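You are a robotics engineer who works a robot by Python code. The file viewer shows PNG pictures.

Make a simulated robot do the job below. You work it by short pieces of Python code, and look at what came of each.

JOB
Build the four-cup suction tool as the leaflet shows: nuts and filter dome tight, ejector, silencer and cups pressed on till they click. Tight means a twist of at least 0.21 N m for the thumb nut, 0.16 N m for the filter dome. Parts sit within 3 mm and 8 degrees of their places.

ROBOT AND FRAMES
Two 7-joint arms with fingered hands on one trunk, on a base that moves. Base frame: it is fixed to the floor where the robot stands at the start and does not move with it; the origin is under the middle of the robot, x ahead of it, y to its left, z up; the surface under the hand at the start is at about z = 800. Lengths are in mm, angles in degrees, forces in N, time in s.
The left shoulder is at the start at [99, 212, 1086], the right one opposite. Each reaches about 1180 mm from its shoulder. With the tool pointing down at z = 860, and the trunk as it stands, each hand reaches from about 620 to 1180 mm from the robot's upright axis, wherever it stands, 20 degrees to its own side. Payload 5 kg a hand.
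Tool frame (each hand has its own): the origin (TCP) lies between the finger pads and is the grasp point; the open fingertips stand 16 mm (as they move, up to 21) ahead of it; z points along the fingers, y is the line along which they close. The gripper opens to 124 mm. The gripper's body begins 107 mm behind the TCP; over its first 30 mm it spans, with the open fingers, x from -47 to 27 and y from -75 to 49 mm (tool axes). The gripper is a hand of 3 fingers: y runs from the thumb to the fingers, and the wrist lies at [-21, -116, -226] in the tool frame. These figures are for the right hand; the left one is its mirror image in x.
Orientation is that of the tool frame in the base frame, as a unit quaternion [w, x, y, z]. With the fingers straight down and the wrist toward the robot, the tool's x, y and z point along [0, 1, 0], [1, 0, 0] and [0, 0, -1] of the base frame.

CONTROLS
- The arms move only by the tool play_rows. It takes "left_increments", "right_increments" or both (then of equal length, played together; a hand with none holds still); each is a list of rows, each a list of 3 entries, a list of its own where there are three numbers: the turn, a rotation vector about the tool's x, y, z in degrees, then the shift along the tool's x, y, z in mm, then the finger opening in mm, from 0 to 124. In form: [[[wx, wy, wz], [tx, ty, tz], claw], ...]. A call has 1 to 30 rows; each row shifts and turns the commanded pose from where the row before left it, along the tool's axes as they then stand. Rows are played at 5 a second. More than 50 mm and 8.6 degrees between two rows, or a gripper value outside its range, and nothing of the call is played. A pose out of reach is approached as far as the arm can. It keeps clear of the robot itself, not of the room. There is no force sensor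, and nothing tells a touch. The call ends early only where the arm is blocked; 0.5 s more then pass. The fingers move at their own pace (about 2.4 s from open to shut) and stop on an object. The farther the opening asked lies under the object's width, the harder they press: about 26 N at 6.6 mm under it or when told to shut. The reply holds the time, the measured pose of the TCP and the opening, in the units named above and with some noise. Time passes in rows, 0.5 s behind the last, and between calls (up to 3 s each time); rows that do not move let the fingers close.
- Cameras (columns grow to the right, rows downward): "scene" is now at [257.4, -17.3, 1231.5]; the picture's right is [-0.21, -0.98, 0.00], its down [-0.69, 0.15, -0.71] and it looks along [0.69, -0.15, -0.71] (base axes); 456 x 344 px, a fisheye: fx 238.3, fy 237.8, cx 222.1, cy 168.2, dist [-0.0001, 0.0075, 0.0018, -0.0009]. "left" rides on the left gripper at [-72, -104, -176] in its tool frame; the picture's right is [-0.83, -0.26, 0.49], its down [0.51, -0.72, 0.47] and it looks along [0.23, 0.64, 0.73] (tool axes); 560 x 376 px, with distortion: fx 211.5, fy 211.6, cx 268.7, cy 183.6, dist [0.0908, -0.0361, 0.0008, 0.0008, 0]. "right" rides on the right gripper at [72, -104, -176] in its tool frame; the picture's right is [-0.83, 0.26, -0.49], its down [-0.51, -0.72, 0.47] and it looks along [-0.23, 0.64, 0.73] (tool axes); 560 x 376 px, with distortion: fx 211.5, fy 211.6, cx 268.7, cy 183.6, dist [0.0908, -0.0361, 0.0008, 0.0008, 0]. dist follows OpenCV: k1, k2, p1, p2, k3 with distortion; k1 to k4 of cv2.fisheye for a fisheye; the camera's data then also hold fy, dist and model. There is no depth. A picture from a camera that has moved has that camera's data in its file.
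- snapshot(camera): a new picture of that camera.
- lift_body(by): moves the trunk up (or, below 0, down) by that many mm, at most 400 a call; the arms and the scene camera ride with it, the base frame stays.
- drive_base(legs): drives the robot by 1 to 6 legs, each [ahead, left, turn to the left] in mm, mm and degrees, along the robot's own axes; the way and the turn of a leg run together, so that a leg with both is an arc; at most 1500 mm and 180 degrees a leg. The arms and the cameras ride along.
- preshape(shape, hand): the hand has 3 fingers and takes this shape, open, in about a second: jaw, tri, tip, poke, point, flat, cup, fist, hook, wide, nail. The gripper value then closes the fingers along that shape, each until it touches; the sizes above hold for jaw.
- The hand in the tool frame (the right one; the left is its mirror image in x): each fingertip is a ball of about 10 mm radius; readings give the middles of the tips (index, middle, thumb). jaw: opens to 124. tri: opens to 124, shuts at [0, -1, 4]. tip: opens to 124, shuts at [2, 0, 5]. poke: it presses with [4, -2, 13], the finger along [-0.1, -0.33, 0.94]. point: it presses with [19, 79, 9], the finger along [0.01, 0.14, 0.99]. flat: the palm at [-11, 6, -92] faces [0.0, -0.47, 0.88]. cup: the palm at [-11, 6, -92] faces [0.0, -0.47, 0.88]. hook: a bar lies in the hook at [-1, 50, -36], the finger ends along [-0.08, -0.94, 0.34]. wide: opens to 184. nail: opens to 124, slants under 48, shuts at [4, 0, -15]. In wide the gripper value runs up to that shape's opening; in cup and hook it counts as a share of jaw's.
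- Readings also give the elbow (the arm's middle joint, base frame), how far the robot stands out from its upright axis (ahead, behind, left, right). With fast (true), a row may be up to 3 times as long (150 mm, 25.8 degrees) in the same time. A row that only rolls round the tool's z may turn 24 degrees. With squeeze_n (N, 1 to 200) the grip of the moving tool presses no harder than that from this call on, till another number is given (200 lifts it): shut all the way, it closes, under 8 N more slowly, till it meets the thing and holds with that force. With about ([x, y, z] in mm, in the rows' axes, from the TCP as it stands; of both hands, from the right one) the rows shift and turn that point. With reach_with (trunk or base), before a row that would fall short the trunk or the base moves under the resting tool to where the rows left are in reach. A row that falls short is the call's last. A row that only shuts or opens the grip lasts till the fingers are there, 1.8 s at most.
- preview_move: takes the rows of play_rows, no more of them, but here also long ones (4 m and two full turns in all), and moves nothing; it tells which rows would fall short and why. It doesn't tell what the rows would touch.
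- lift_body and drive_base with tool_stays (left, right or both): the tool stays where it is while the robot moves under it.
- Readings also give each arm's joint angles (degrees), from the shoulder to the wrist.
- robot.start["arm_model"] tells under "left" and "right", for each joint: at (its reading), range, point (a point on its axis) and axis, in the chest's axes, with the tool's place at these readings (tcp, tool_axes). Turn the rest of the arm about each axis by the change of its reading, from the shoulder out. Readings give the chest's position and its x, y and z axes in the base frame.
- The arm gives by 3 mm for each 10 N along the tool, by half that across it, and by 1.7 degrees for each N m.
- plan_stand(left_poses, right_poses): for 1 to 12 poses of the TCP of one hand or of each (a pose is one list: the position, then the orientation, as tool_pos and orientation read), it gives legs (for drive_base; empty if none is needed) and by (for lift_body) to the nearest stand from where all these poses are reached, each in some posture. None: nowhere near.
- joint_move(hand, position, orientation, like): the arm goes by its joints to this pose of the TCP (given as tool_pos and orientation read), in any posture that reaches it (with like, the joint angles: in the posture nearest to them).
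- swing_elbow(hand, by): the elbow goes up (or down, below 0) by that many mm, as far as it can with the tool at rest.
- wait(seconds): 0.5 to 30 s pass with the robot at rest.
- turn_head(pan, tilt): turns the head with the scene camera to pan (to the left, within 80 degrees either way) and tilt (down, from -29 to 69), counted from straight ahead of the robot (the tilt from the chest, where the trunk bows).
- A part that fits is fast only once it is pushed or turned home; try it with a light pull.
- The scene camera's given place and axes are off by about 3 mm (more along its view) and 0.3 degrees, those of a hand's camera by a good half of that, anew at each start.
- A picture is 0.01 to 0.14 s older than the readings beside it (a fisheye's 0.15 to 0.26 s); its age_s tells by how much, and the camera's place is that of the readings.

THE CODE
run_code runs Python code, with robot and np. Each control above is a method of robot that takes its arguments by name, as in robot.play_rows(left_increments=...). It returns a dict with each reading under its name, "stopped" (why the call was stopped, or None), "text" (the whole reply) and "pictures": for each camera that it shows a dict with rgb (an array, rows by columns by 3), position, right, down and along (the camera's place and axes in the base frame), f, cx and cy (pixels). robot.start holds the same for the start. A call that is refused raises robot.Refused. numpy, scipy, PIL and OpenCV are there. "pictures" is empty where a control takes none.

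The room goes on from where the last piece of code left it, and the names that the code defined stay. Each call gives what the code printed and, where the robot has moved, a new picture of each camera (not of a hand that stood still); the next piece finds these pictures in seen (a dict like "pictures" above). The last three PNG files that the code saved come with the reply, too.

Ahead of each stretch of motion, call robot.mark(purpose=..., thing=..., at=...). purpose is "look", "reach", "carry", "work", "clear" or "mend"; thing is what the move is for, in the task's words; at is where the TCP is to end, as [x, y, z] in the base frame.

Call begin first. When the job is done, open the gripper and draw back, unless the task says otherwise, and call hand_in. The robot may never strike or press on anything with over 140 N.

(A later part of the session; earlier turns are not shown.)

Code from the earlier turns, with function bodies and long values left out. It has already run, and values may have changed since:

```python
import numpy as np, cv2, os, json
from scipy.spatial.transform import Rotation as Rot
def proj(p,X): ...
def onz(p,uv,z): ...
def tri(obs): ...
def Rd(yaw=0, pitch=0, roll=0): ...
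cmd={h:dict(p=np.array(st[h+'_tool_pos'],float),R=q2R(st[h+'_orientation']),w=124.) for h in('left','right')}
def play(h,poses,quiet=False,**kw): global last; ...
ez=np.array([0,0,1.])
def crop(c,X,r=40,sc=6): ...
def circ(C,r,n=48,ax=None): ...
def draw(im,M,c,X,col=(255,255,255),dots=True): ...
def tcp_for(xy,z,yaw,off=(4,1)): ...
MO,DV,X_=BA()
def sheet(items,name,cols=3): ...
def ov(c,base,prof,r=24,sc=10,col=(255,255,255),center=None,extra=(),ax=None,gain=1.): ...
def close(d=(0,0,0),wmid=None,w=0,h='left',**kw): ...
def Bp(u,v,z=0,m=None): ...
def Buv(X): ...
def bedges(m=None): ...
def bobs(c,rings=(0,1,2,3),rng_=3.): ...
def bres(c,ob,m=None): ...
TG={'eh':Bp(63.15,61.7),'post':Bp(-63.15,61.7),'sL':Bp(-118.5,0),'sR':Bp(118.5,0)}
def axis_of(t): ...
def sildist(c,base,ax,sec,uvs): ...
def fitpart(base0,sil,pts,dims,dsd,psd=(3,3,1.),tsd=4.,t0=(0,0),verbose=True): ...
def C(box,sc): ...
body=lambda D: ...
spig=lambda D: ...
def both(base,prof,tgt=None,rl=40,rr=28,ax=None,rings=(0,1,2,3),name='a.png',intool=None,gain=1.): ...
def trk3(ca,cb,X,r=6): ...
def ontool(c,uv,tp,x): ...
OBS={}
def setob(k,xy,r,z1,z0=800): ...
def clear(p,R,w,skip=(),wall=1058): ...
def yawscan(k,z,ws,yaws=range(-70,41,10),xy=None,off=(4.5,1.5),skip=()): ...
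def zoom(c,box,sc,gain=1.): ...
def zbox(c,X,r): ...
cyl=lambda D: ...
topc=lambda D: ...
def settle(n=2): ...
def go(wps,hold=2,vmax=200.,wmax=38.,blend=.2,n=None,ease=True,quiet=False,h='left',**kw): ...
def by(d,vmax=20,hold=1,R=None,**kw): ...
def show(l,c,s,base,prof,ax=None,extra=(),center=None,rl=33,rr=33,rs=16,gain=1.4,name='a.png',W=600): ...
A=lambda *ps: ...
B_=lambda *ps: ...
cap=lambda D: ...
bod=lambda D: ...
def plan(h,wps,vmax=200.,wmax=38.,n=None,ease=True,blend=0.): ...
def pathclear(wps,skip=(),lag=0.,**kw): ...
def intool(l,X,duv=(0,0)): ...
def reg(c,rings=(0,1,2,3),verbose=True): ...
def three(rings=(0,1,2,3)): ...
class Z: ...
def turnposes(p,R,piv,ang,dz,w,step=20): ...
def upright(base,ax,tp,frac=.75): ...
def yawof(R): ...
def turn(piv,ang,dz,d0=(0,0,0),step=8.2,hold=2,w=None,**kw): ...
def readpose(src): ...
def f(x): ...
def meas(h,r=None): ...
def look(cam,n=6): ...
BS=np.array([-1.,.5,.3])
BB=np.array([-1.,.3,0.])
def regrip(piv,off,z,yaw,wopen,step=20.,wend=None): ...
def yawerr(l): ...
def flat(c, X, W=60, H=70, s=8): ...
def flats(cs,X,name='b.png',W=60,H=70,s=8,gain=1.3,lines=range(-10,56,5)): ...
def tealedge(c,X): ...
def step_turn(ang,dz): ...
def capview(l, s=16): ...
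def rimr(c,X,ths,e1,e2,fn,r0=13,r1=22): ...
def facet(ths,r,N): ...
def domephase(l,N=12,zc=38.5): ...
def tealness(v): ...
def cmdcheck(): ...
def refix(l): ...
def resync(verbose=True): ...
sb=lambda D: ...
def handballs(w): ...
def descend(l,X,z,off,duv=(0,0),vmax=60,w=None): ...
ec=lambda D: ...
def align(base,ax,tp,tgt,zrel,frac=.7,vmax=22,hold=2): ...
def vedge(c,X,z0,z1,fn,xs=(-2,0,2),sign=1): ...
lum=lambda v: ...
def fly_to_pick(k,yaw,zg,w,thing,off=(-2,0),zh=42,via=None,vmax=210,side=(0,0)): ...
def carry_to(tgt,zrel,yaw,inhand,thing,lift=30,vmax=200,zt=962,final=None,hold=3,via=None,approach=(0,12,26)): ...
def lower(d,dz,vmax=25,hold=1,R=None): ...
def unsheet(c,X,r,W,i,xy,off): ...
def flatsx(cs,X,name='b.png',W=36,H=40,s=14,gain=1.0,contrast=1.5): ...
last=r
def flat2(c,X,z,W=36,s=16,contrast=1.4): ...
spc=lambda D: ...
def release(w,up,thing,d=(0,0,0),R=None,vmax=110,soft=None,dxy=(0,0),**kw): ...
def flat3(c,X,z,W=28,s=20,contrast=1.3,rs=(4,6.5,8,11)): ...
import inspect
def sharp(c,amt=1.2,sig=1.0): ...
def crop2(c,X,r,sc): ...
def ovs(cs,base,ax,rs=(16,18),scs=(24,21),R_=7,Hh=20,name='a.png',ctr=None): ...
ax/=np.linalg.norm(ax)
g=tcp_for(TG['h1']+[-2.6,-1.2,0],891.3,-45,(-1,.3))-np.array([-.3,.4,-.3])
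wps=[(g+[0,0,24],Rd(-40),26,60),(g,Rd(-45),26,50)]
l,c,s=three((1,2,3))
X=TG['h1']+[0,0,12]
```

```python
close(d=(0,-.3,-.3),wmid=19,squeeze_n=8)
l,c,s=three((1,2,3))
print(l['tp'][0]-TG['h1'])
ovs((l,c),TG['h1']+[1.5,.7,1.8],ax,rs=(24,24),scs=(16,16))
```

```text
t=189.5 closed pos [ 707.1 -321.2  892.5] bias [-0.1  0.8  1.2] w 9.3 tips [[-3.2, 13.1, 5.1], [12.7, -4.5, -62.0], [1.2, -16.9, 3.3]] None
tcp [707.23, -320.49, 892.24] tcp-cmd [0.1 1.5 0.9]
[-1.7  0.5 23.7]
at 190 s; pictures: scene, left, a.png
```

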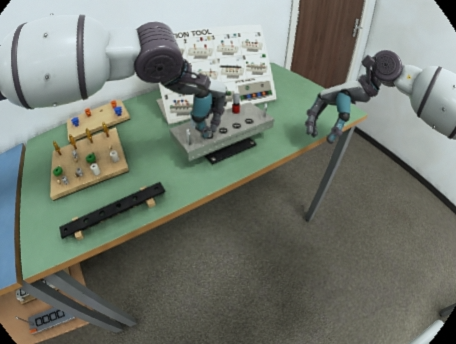

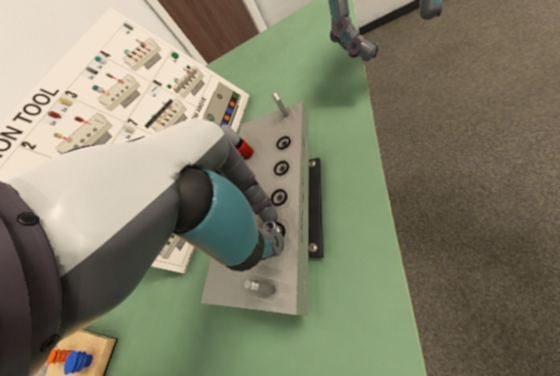

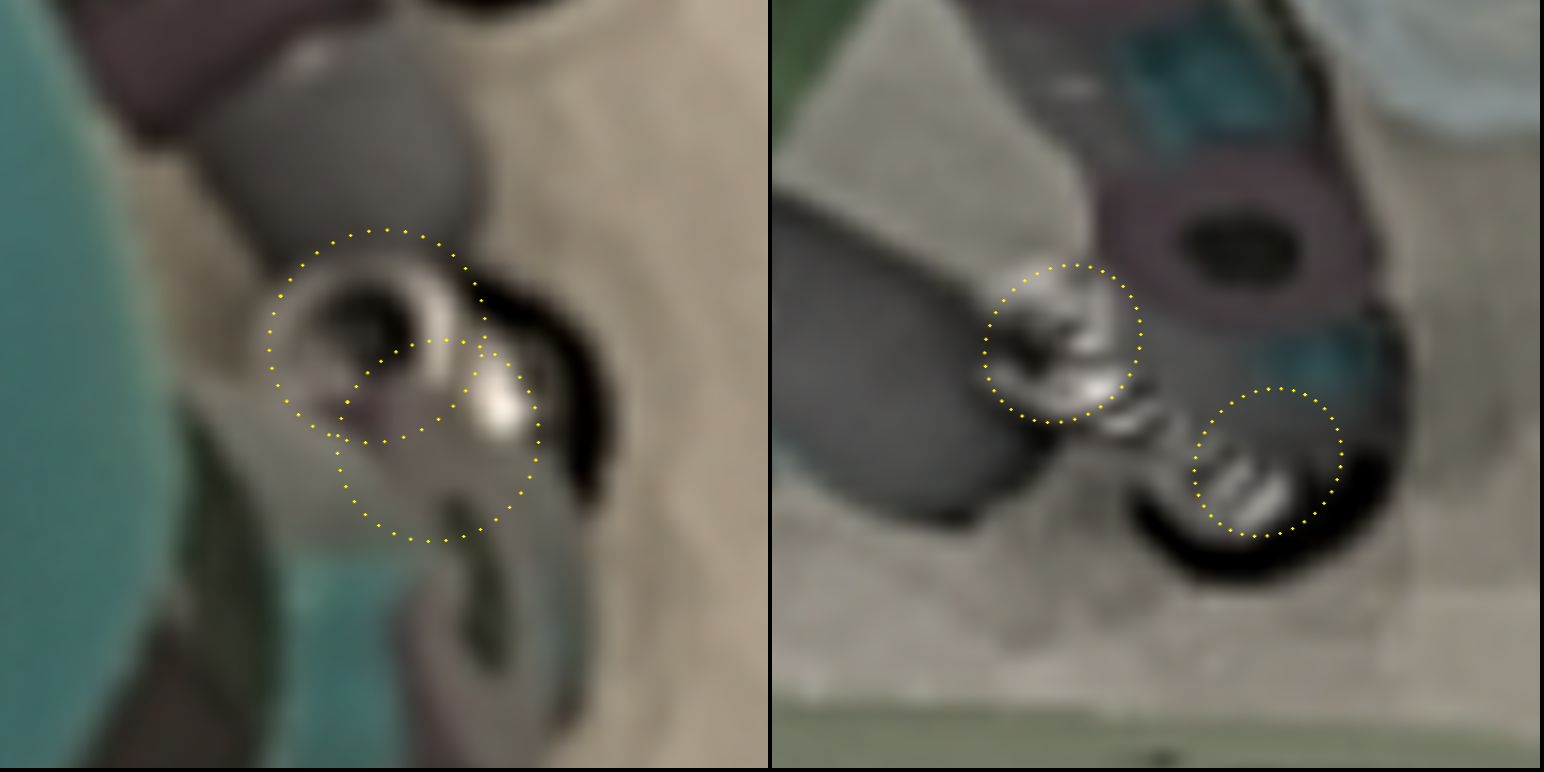

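```python
by((-2.4,-1.6,.7),vmax=8,hold=1)
l,c,s=three((1,2,3))
print(l['tp'][0]-TG['h1'],last['left_fingertips'])
ovs((l,c),TG['h1']+[-.5,-.3,1.8],ax,rs=(24,24),scs=(16,16))
```

```text
t=190.7 rows 5 pos [ 706.2 -324.5  891.9] read-cmd [ 1.4 -0.9 -0.1] rot [0.04, -0.11, -0.08] w 8.6 None J [143, 30, -105, 109, 77, -49, 42]
tcp [705.7, -323.44, 892.02] tcp-cmd [0.9 0.2 0. ]
[-3.3 -2.4 23.5] [[-2.4, 14.3, 6.1], [13.3, -4.3, -66.6], [0.2, -16.0, 4.2]]
at 191 s; pictures: scene, left, a.png
```

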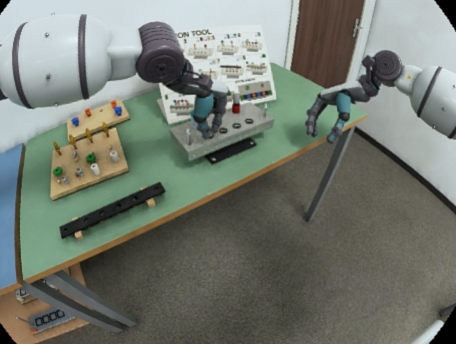

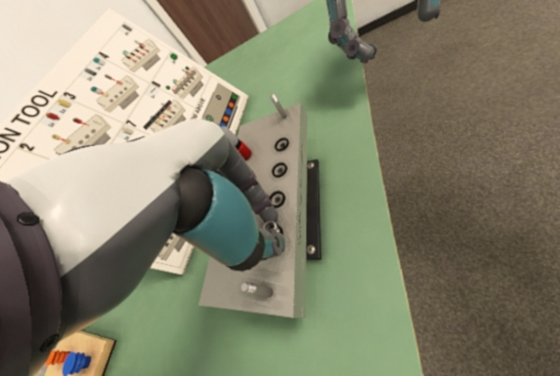

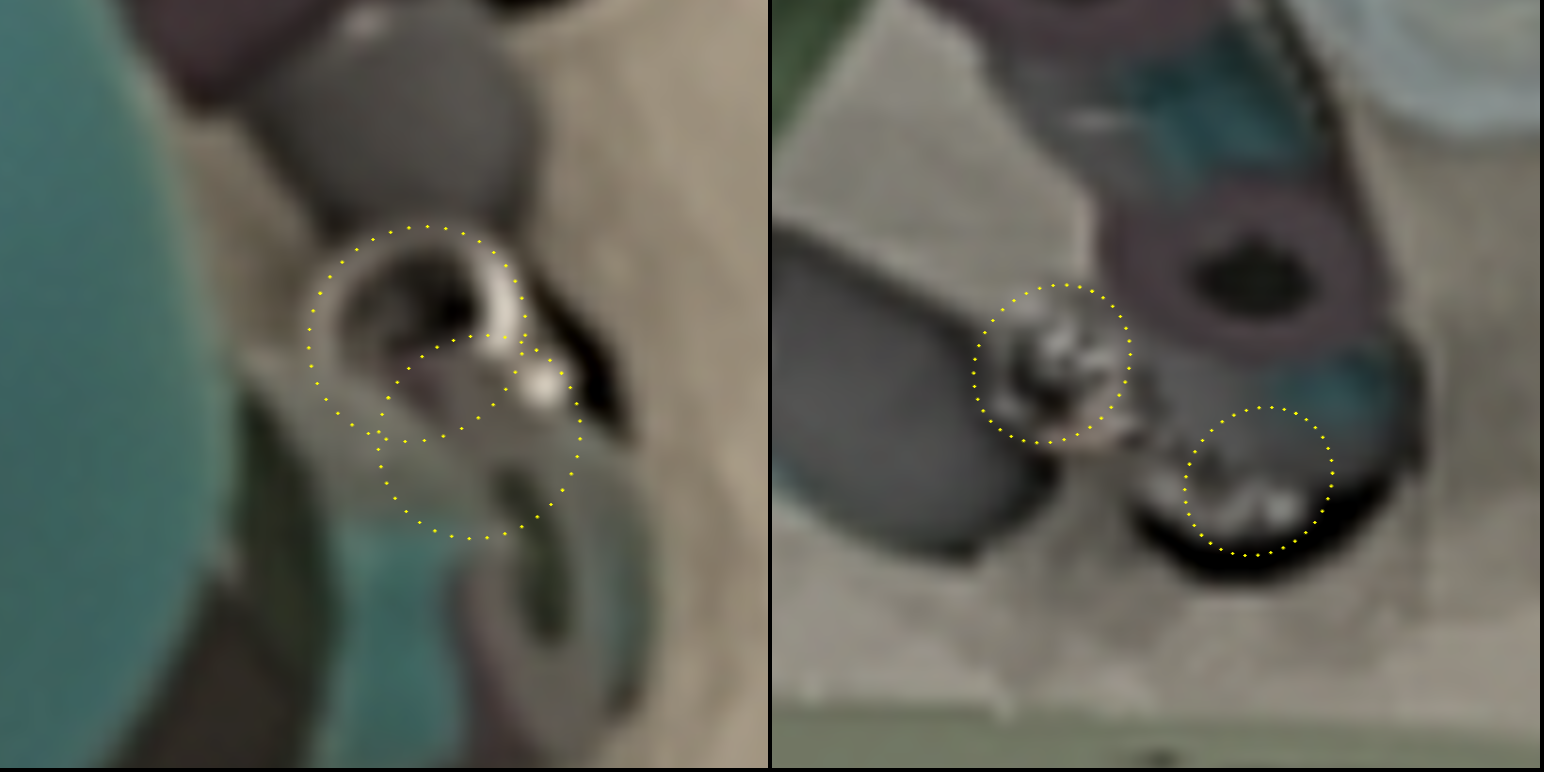

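```python
p=cmd['left']['p'].copy();R=cmd['left']['R']
play('left',[(p,R,14),(p,R,24)],quiet=True);resync()
l,c,s=three((1,2,3))
print(l['tp'][0]-TG['h1'],last['left_fingertips'])
ovs((l,c),TG['h1'],ez,rs=(24,24),scs=(16,16))
```

```text
resync [ 0.4 -0.4  0. ] spread [[0.3, 0.0, 0.4], [0.2, 0.4, -0.5], [-0.5, -0.4, 0.2]] rot [0.04, -0.11, -0.08]
tcp [705.71, -323.32, 892.1] tcp-cmd [0.6 0.7 0.1]
[-3.3 -2.3 23.6] [[-2.1, 21.5, 6.2], [12.9, -5.1, -58.7], [0.7, -23.4, 3.0]]
at 192 s; pictures: scene, left, a.png
```

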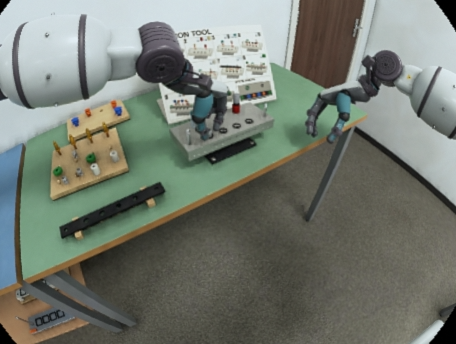

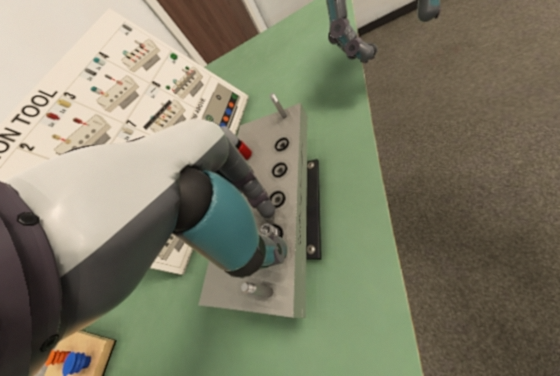

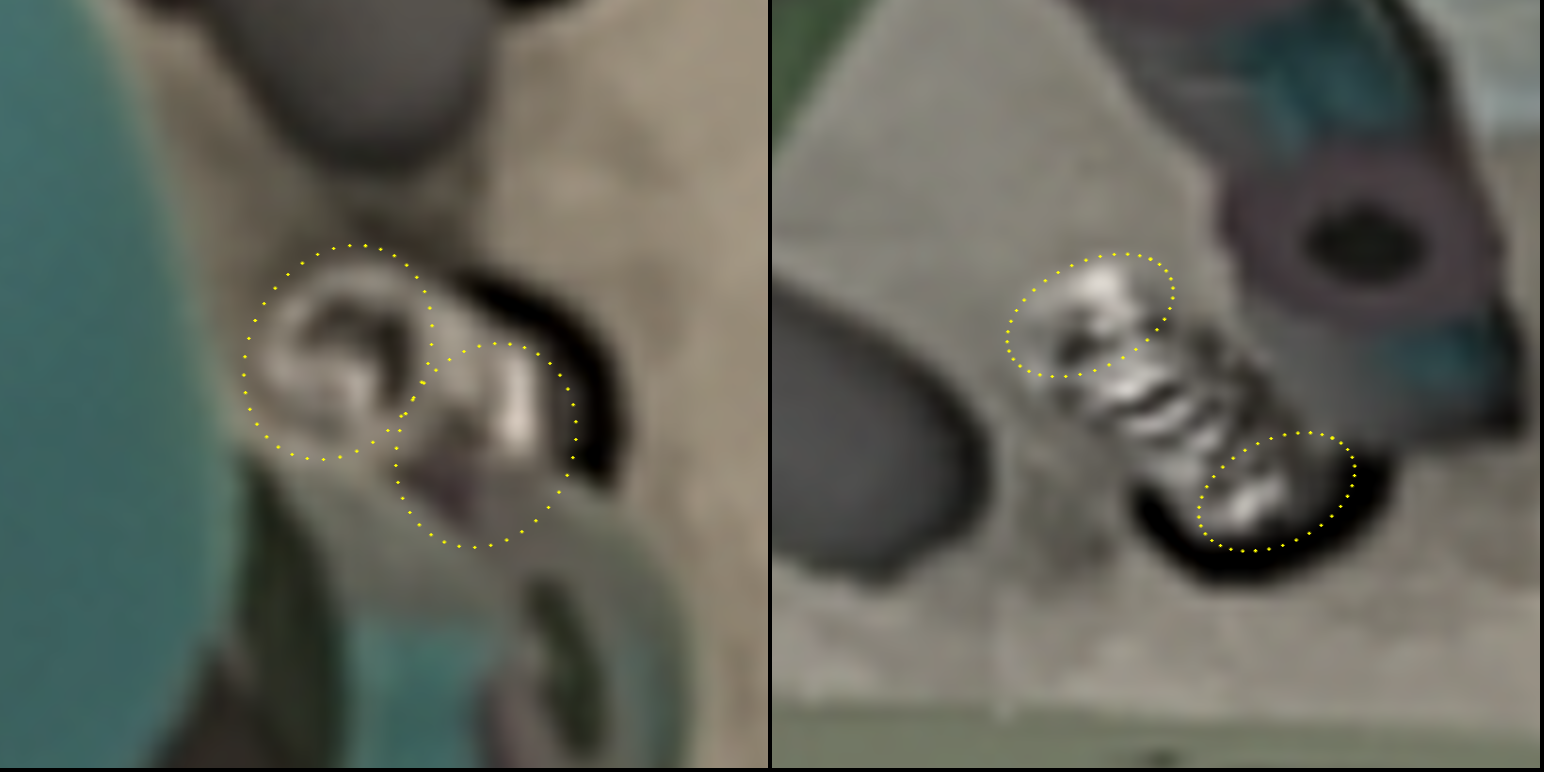

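```python
def lift_clear(up,thing,dxy=(0,0),R=None,w=None,vmax=110):
    p=cmd['left']['p'].copy();end=p+[dxy[0],dxy[1],up]
    robot.mark(purpose='clear',thing=thing,at=end.round().tolist())
    return go([(p+[0,0,min(20,up*.6)],None,None,70),(end,R,w)],vmax=vmax,blend=.08,hold=0)
lift_clear(42,'spring in the left ring',dxy=(0,3))
setob('h1',TG['h1'],7.5,889)
yawscan('sp_a',838,(24,),yaws=range(-80,41,10),off=(-1,0));yawscan('sp_c',838,(24,),yaws=range(-80,41,10),off=(-1,0));yawscan('sp_d',838,(24,),yaws=range(-80,41,10),off=(-1,0))
for k in('h2','h3','h4'): yawscan(k,889,(24,),yaws=range(-60,31,10),xy=TG[k],off=(-1,0))
l,c,s=three((1,2,3))
ovs((l,c),TG['h1'],ez,rs=(24,24),scs=(16,16))
```

```text
t=193.7 rows 5 pos [ 705.  -322.6  935.3] read-cmd [-0.1 -1.5  1.3] rot [0.04, -0.11, -0.08] w 22.7 None J [145, 30, -104, 108, 82, -51, 39]
sp_a [(-80, 15.9, 'pg_a'), (-70, 16.6, 'pl3'), (-60, 13.3, 'pl3'), (-50, 5.3, 'pl3'), (-40, -0.3, 'pl3'), (-30, -1.0, 'pl3'), (-20, -0.6, 'pl2'), (-10, -1.0, 'pl2'), (0, -6.6, 'pl2'), (10, -12.1, 'pl2'), (20, -12.5, 'pl2'), (30, -9.4, 'pl2'), (40, -2.5, 'pg_a')]
sp_c [(-80, -3.8, 'spc1'), (-70, -1.5, 'pg_c'), (-60, -1.8, 'pg_c'), (-50, -1.6, 'pg_c'), (-40, -0.9, 'pg_c'), (-30, 0.2, 'pg_c'), (-20, 0.3, 'nutR'), (-10, 1.6, 'nutR'), (0, 4.3, 'nutR'), (10, 7.2, 'pg_c'), (20, 9.1, 'pg_c'), (30, 10.8, 'pg_c'), (40, 9.0, 'pg_c')]
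sp_d [(-80, -3.5, 'pg_d'), (-70, -3.1, 'pg_d'), (-60, -2.4, 'sp_c'), (-50, -0.7, 'sp_c'), (-40, 2.9, 'sp_c'), (-30, 6.0, 'pg_c'), (-20, 9.6, 'pg_c'), (-10, 13.2, 'pg_c'), (0, 11.6, 'nutL'), (10, 7.1, 'nutL'), (20, 3.2, 'nutL'), (30, 0.8, 'nutL'), (40, -0.4, 'nutL')]
h2 [(-60, -0.2, 'h1'), (-50, 1.7, 'h1'), (-40, 4.9, 'h1'), (-30, 8.7, 'h1'), (-20, 12.8, 'h1'), (-10, 17.0, 'h1'), (0, 21.0, 'h1'), (10, 21.4, 'domeB'), (20, 16.1, 'domeB'), (30, 8.7, 'domeB')]
h3 [(-60, 19.5, 'ejB'), (-50, 15.8, 'ejB'), (-40, 13.7, 'ejB'), (-30, 5.8, 'ejB'), (-20, 0.2, 'ejB'), (-10, -1.0, 'ejB'), (0, 2.8, 'ejB'), (10, 9.9, 'ejB'), (20, 18.4, 'ejB'), (30, 26.9, 'ejB')]
h4 [(-60, -3.1, 'sR'), (-50, 3.6, 'sR'), (-40, 11.6, 'sR'), (-30, 10.8, 'ejB'), (-20, 6.1, 'ejB'), (-10, 3.2, 'ejB'), (0, -0.0, 'ejB'), (10, -8.5, 'ejB'), (20, -12.5, 'ejB'), (30, -10.4, 'ejB')]
tcp [705.47, -321.25, 934.18] tcp-cmd [ 0.4 -0.2  0.2]
at 194 s; pictures: scene, left, a.png
```

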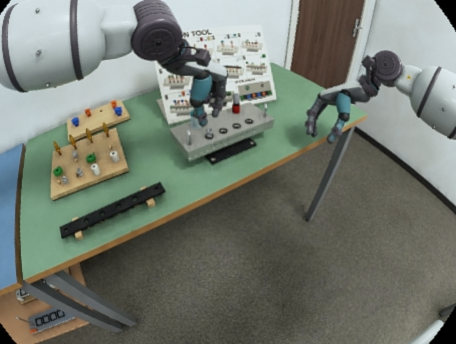

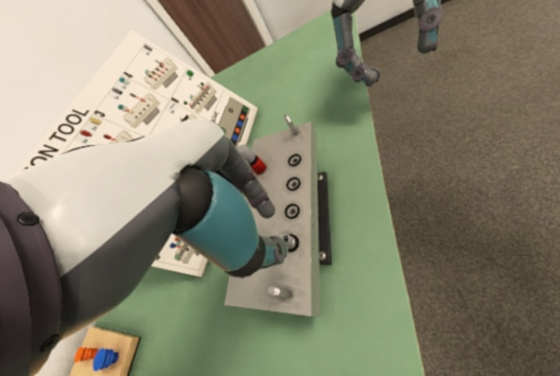

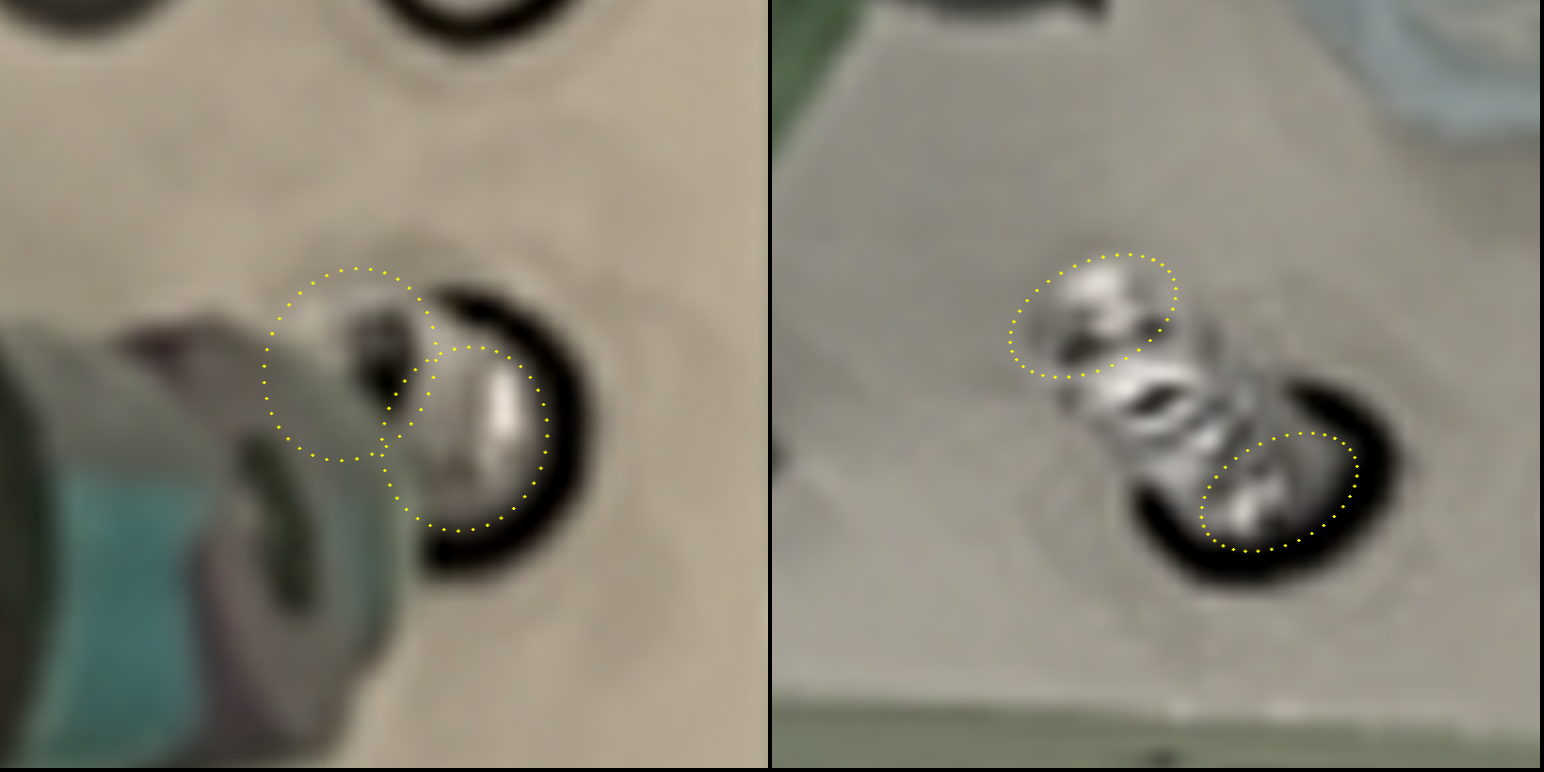

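```python
ref_c=c;ref_l=l
fly_to_pick('sp_a',-66,838.5,27,'spring',off=(-1,0),via=(745,-150,955))
l=look('left')
print(l['tp'][0],intool(l,np.r_[X_['sp_a'][:2],838]))
def ov1(l,base,prof,r=24,sc=16,name='a.png',ax=None,center=None):
    im=ov(sharp(l,.8),base,prof,r=r,sc=sc,col=(255,255,0),ax=ax,center=center);sheet([im],name,1)
ov1(l,np.r_[X_['sp_a'][:2],818],[(7,0),(7,20)])
```

```text
path clearance (14.8, 'sL', [714.0, -284.0, 938.0])
t=197.0 rows 15 pos [780.3  73.5 880.3] read-cmd [1.7 1.1 0.1] rot [-0.22, -0.05, 0.01] w 28.4 None J [131, 59, -95, 89, 118, -61, -44]
[781.2  73.8 880.2] [-4.6 -0.8 42.2]
at 197 s; pictures: scene, left, a.png
```

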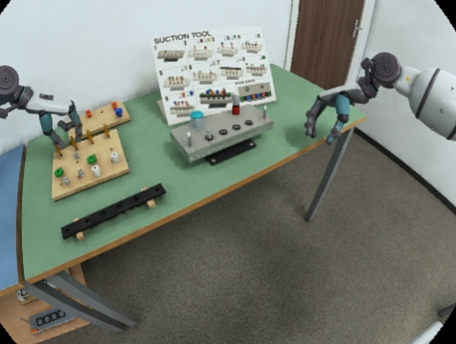

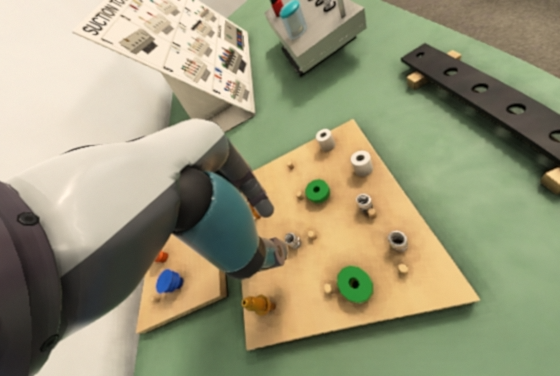

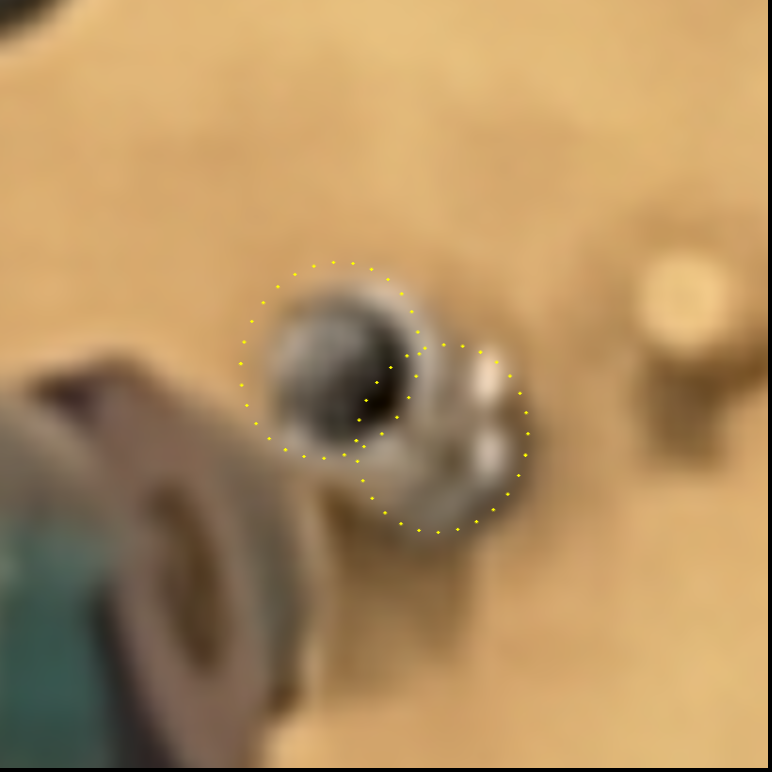

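```python
Xs=onz(l,proj(l,np.r_[X_['sp_a'][:2],828])+[.9,.5],828);print(Xs)
descend(l,Xs,838.3,(-1,-.5),w=24)
l=look('left');print(l['tp'][0],intool(l,Xs))
ov1(l,np.r_[Xs[:2],818],[(7,0),(7,20)])
```

```text
[775.5  73.2 828. ]
part in tool [-5.4 -1.9 52.2] shift [-4.6 -0.5  0. ] -41.9
t=198.5 rows 7 pos [775.8  73.  837.4] read-cmd [ 1.8  1.1 -0.8] rot [-0.11, -0.02, 0.01] w 24.5 None J [127, 60, -95, 90, 116, -58, -45]
[775.4  73.3 837. ] [0.  0.2 9. ]
at 199 s; pictures: scene, left, a.png
```

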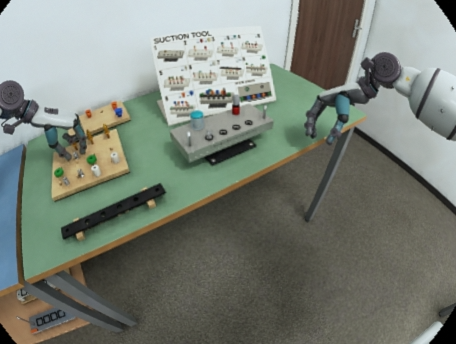

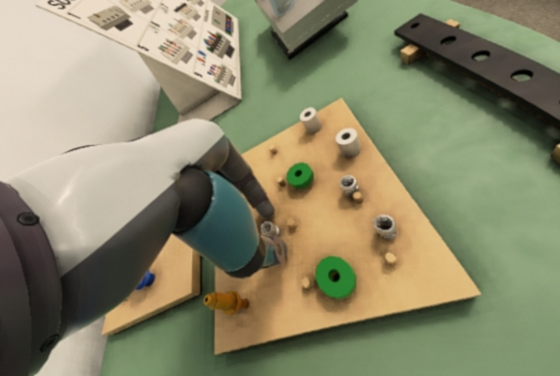

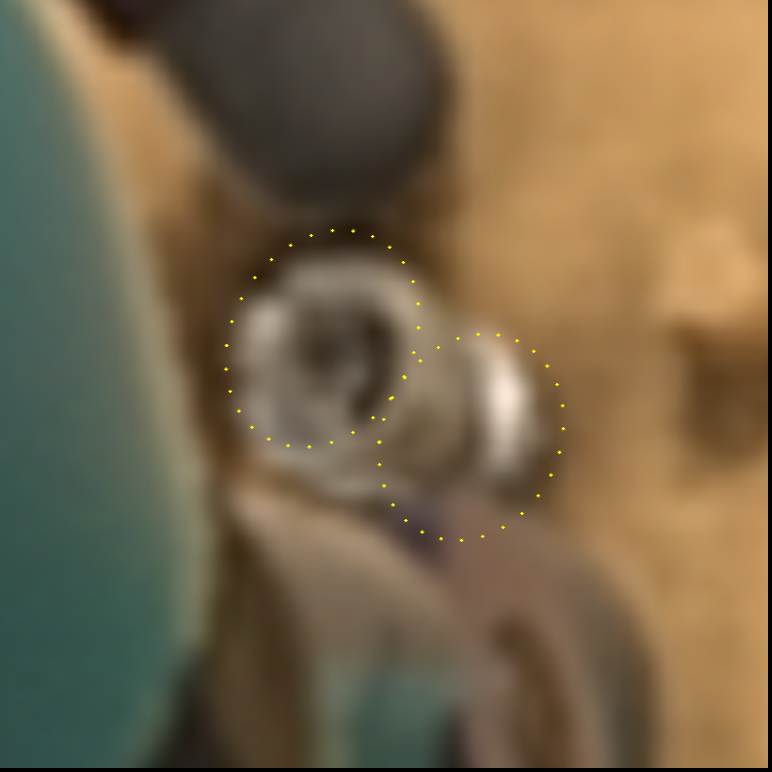

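```python
R=cmd['left']['R']
close(d=R@np.array([.8,0,0])+[0,0,2.3],wmid=19,squeeze_n=9)
l=look('left');print(l['tp'][0],intool(l,Xs))
lpick=l
ov1(l,np.r_[Xs[:2],818],[(7,0),(7,20)])
```

```text
t=200.2 closed pos [776.4  72.5 839. ] bias [ 1.7  0.3 -1.5] w 11.4 tips [[-2.7, 14.5, 5.5], [13.1, -5.2, -63.0], [-0.7, -14.8, 3.5]] None
[776.5  71.8 839.4] [-0.3 -1.7 11.4]
at 200 s; pictures: scene, left, a.png
```

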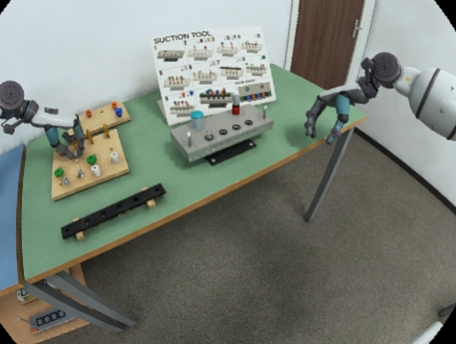

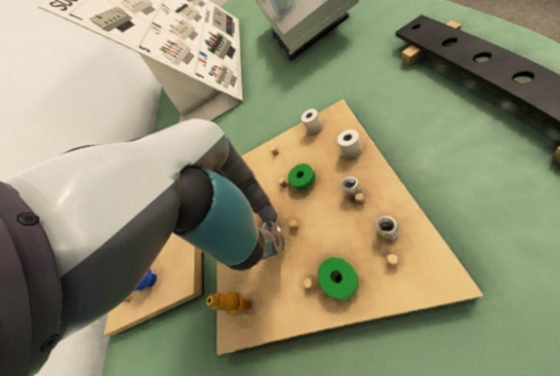

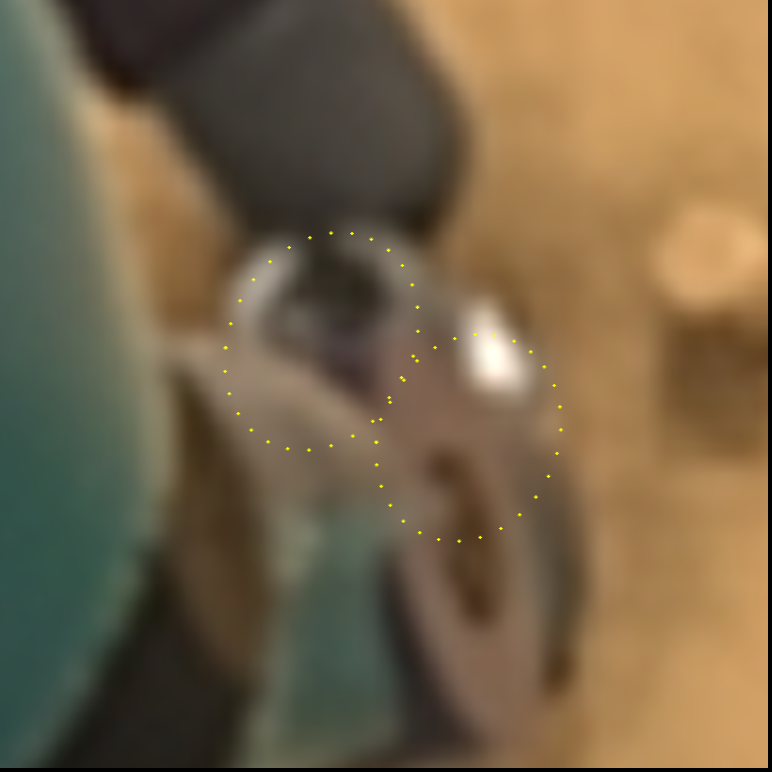

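```python
del OBS['sp_a']
ih=np.array([-.5,.3,21.3])
carry_to(TG['h3'],7,-40,ih,'spring',via=(765,-150,955),zt=955,hold=2,approach=(-4,12,26))
l,c,s=three((1,3))
def inhand(l,ih): return l['tp'][0]+l['tp'][1]@ih
b=inhand(l,ih);print(b-TG['h3'],last['left_fingertips'])
ovs((l,c,s),b,ez,rs=(24,24,12),scs=(12,12,24),ctr=b+[0,0,6])
```

```text
path clearance (12.2, 'pg_a', [775.0, 72.0, 845.0])
t=204.5 rows 21 pos [ 740.3 -400.1  897. ] read-cmd [ 0.3 -0.6  0.2] rot [0.36, 0.04, 0.05] w 11.4 None J [142, 20, -105, 99, 76, -51, 48]
tcp [739.25, -398.95, 896.97] tcp-cmd [-0.7  0.5  0.2]
[0.3 0.3 7.2] [[-2.7, 14.5, 5.5], [13.0, -1.9, -70.9], [-0.7, -14.8, 3.5]]
at 205 s; pictures: scene, left, a.png
```

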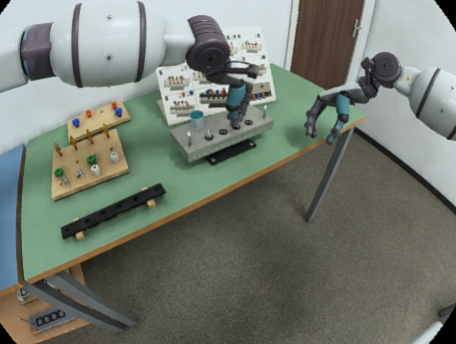

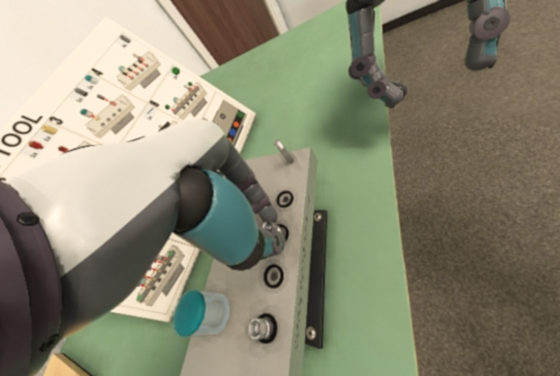

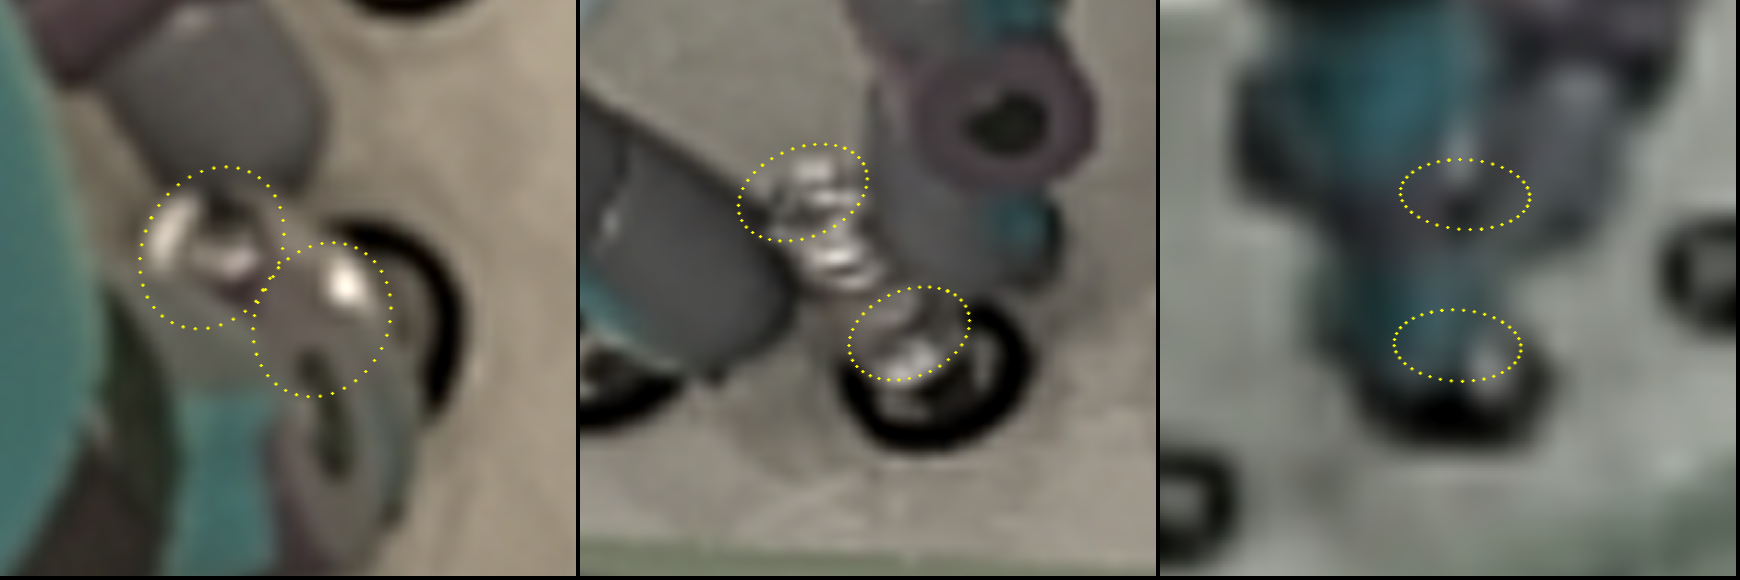

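```python
c=reg(look('right',24),(1,3),False)
def ovi(cc,base,ax=ez,r=18,sc=20,R_=7,Hh=20,ctr=None,amt=.8):
    im,M=crop(sharp(cc,amt),base+ax*Hh/2 if ctr is None else ctr,r,sc);im=im.copy()
    for z in(0,Hh): draw(im,M,cc,circ(base+ax*z,R_,36,ax),(255,255,0))
    return im
sheet([ovi(c,b),ovi(c,TG['h1'])],'a.png',2)
sheet([ovi(l,b),ovi(l,TG['h1'])],'b.png',2)
```

```text
at 205 s; pictures: a.png, b.png
```

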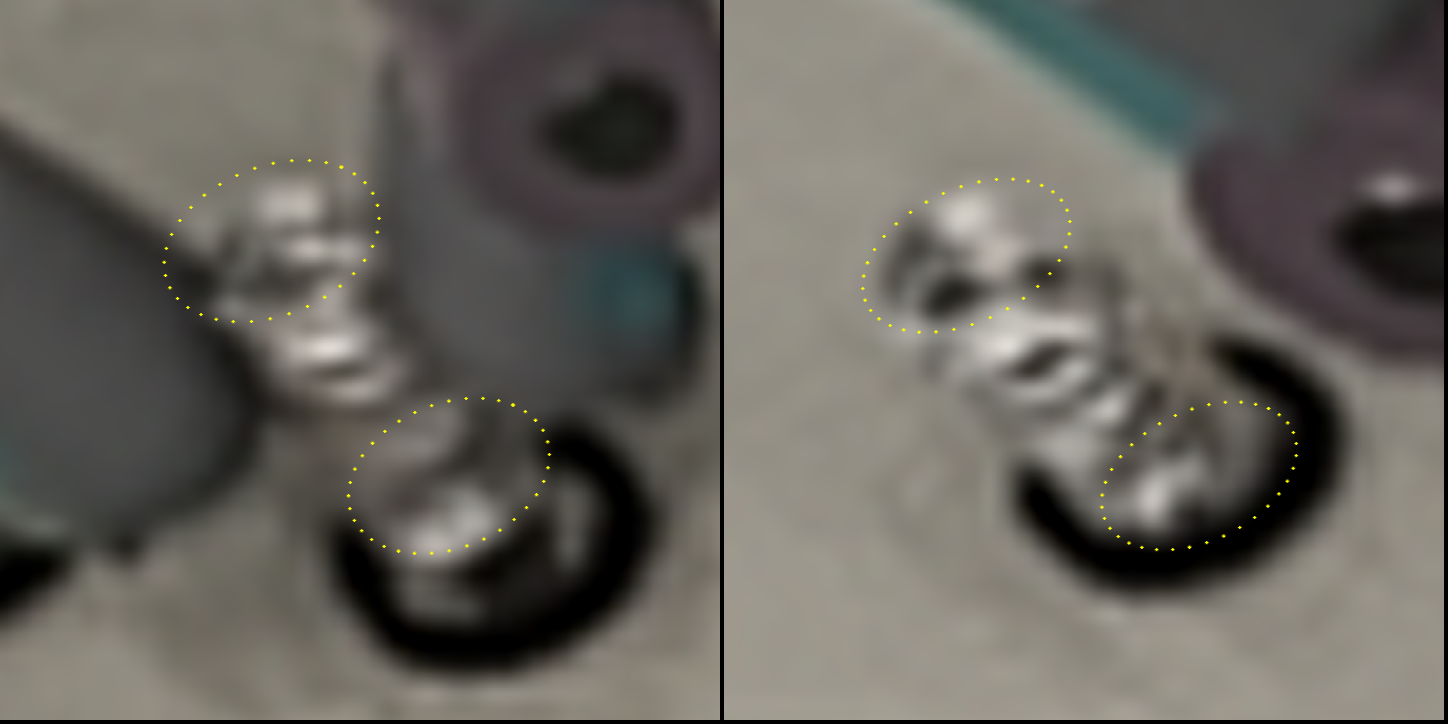

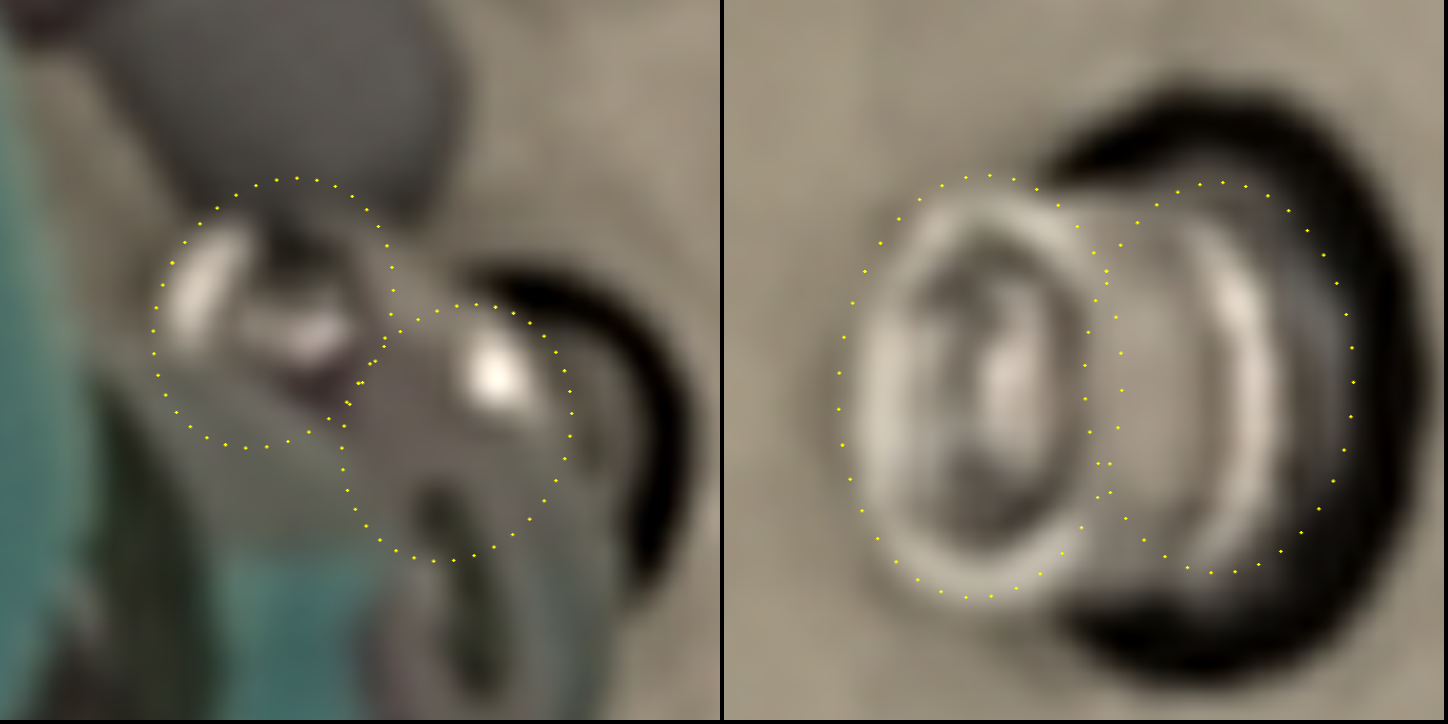

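```python
by((-.1,-.1,-7.4),vmax=14,hold=1)
l,c,s=three((1,3));b=inhand(l,ih);print(b-TG['h3'],last['left_fingertips'])
sheet([ovi(l,TG['h3']),ovi(c,TG['h3'])],'a.png',2)
```

```text
t=205.8 rows 6 pos [ 737.5 -400.   892.1] read-cmd [-2.4 -0.4  2.7] rot [0.21, 0.1, 0.05] w 11.4 None J [141, 20, -105, 99, 75, -50, 48]
tcp [739.49, -399.6, 892.65] tcp-cmd [-0.4 -0.1  3.2]
[ 0.5 -0.4  2.8] [[-3.2, 13.6, 4.8], [13.0, -1.9, -70.9], [-0.7, -14.8, 3.5]]
at 206 s; pictures: scene, left, a.png
```

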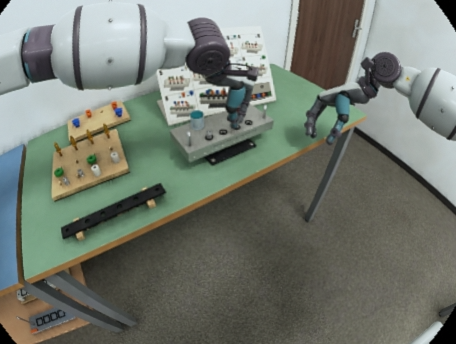

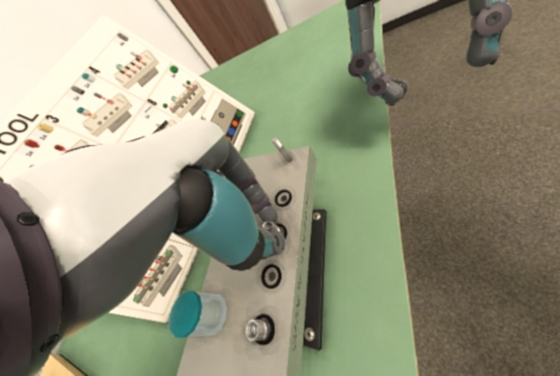

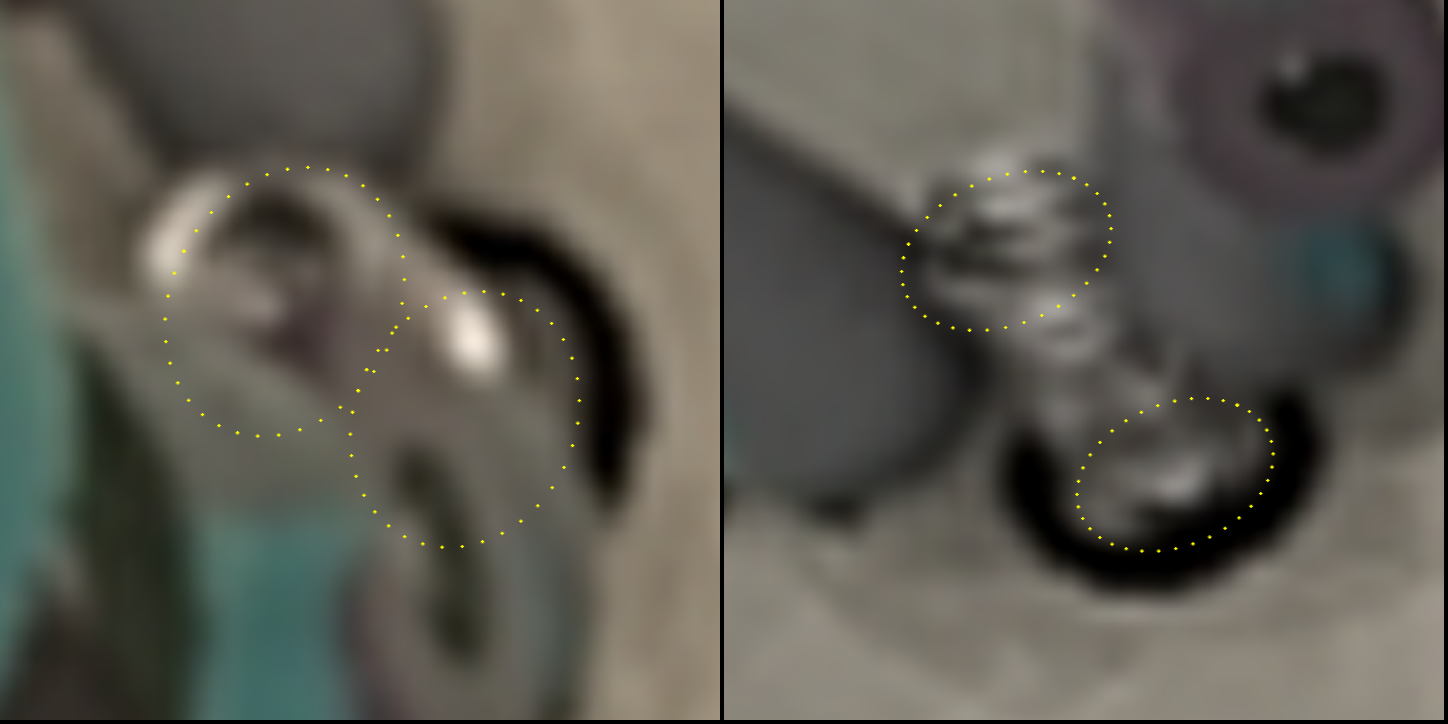

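```python
p=cmd['left']['p'].copy();R=cmd['left']['R'];d=np.array([-.95,1.1,0])
play('left',[(p+[0,0,2.2],R,0),(p+d*.5+[0,0,2.2],R,0),(p+d+[0,0,1.8],R,0),(p+d+[0,0,.6],R,0),(p+d+[0,0,.3],R,0)],quiet=True)
l,c,s=three((1,3));b=inhand(l,ih);print(b-TG['h3'],last['left_fingertips'])
sheet([ovi(l,TG['h3']),ovi(c,TG['h3'])],'a.png',2)
```

```text
tcp [738.28, -397.96, 892.05] tcp-cmd [-0.6  0.5  2.3]
[-0.7  1.2  2.2] [[-3.2, 13.6, 4.8], [13.0, -1.9, -70.9], [-0.7, -14.8, 3.5]]
at 207 s; pictures: scene, a.png
```

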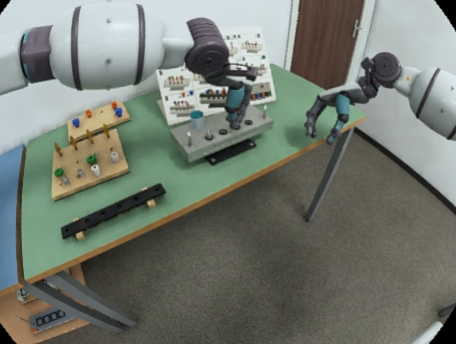

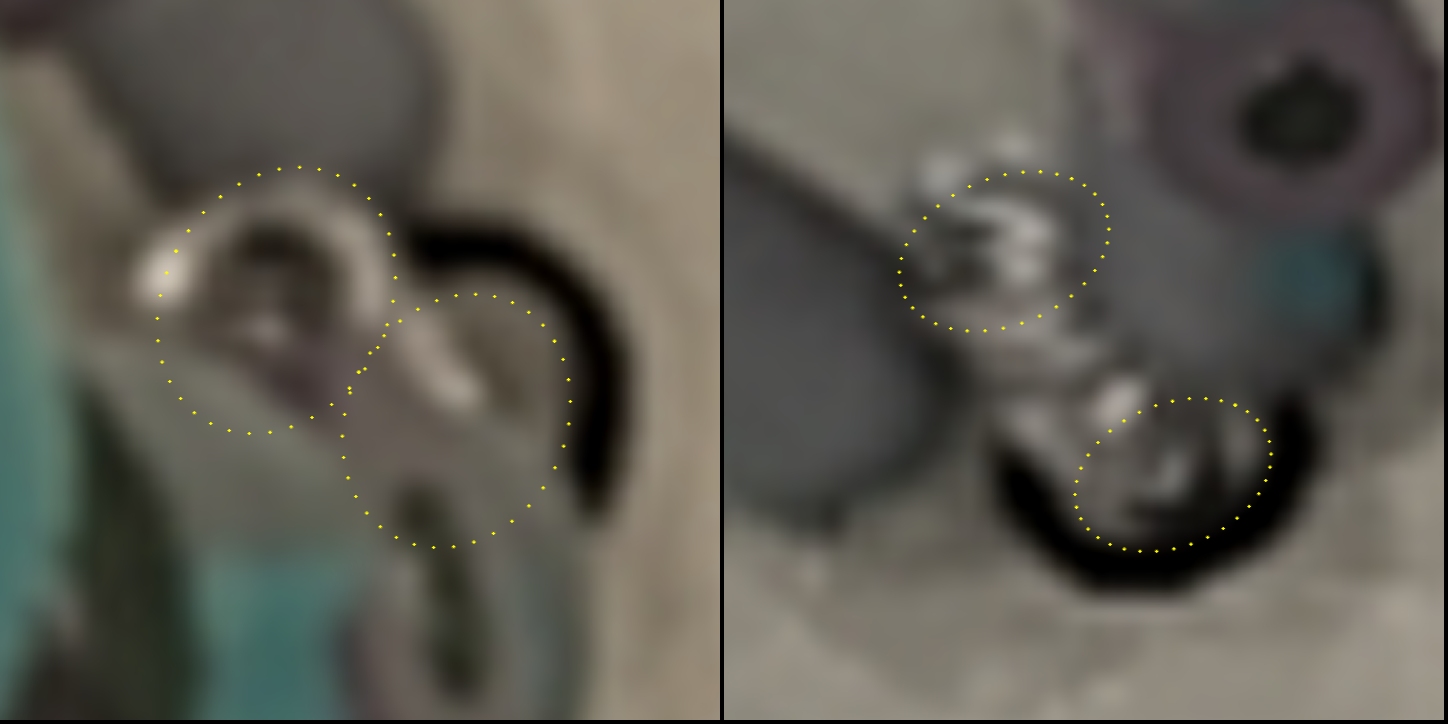

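```python
p=cmd['left']['p'].copy();R=cmd['left']['R'];d=R@np.array([-2.1,.9,0])
play('left',[(p+[0,0,1.8],R,0),(p+d*.5+[0,0,1.8],R,0),(p+d+[0,0,1.6],R,0),(p+d+[0,0,1.2],R,0)],quiet=True)
l,c,s=three((1,3));b=inhand(l,ih);print(b-TG['h3'],last['left_fingertips'])
sheet([ovi(l,TG['h3']),ovi(c,TG['h3'])],'a.png',2)
```

```text
tcp [737.81, -399.77, 892.03] tcp-cmd [-0.4  0.8  1.1]
[-1.2 -0.6  2.2] [[-3.2, 13.6, 4.8], [13.0, -1.9, -70.9], [-0.7, -14.8, 3.5]]
at 208 s; pictures: scene, a.png
```

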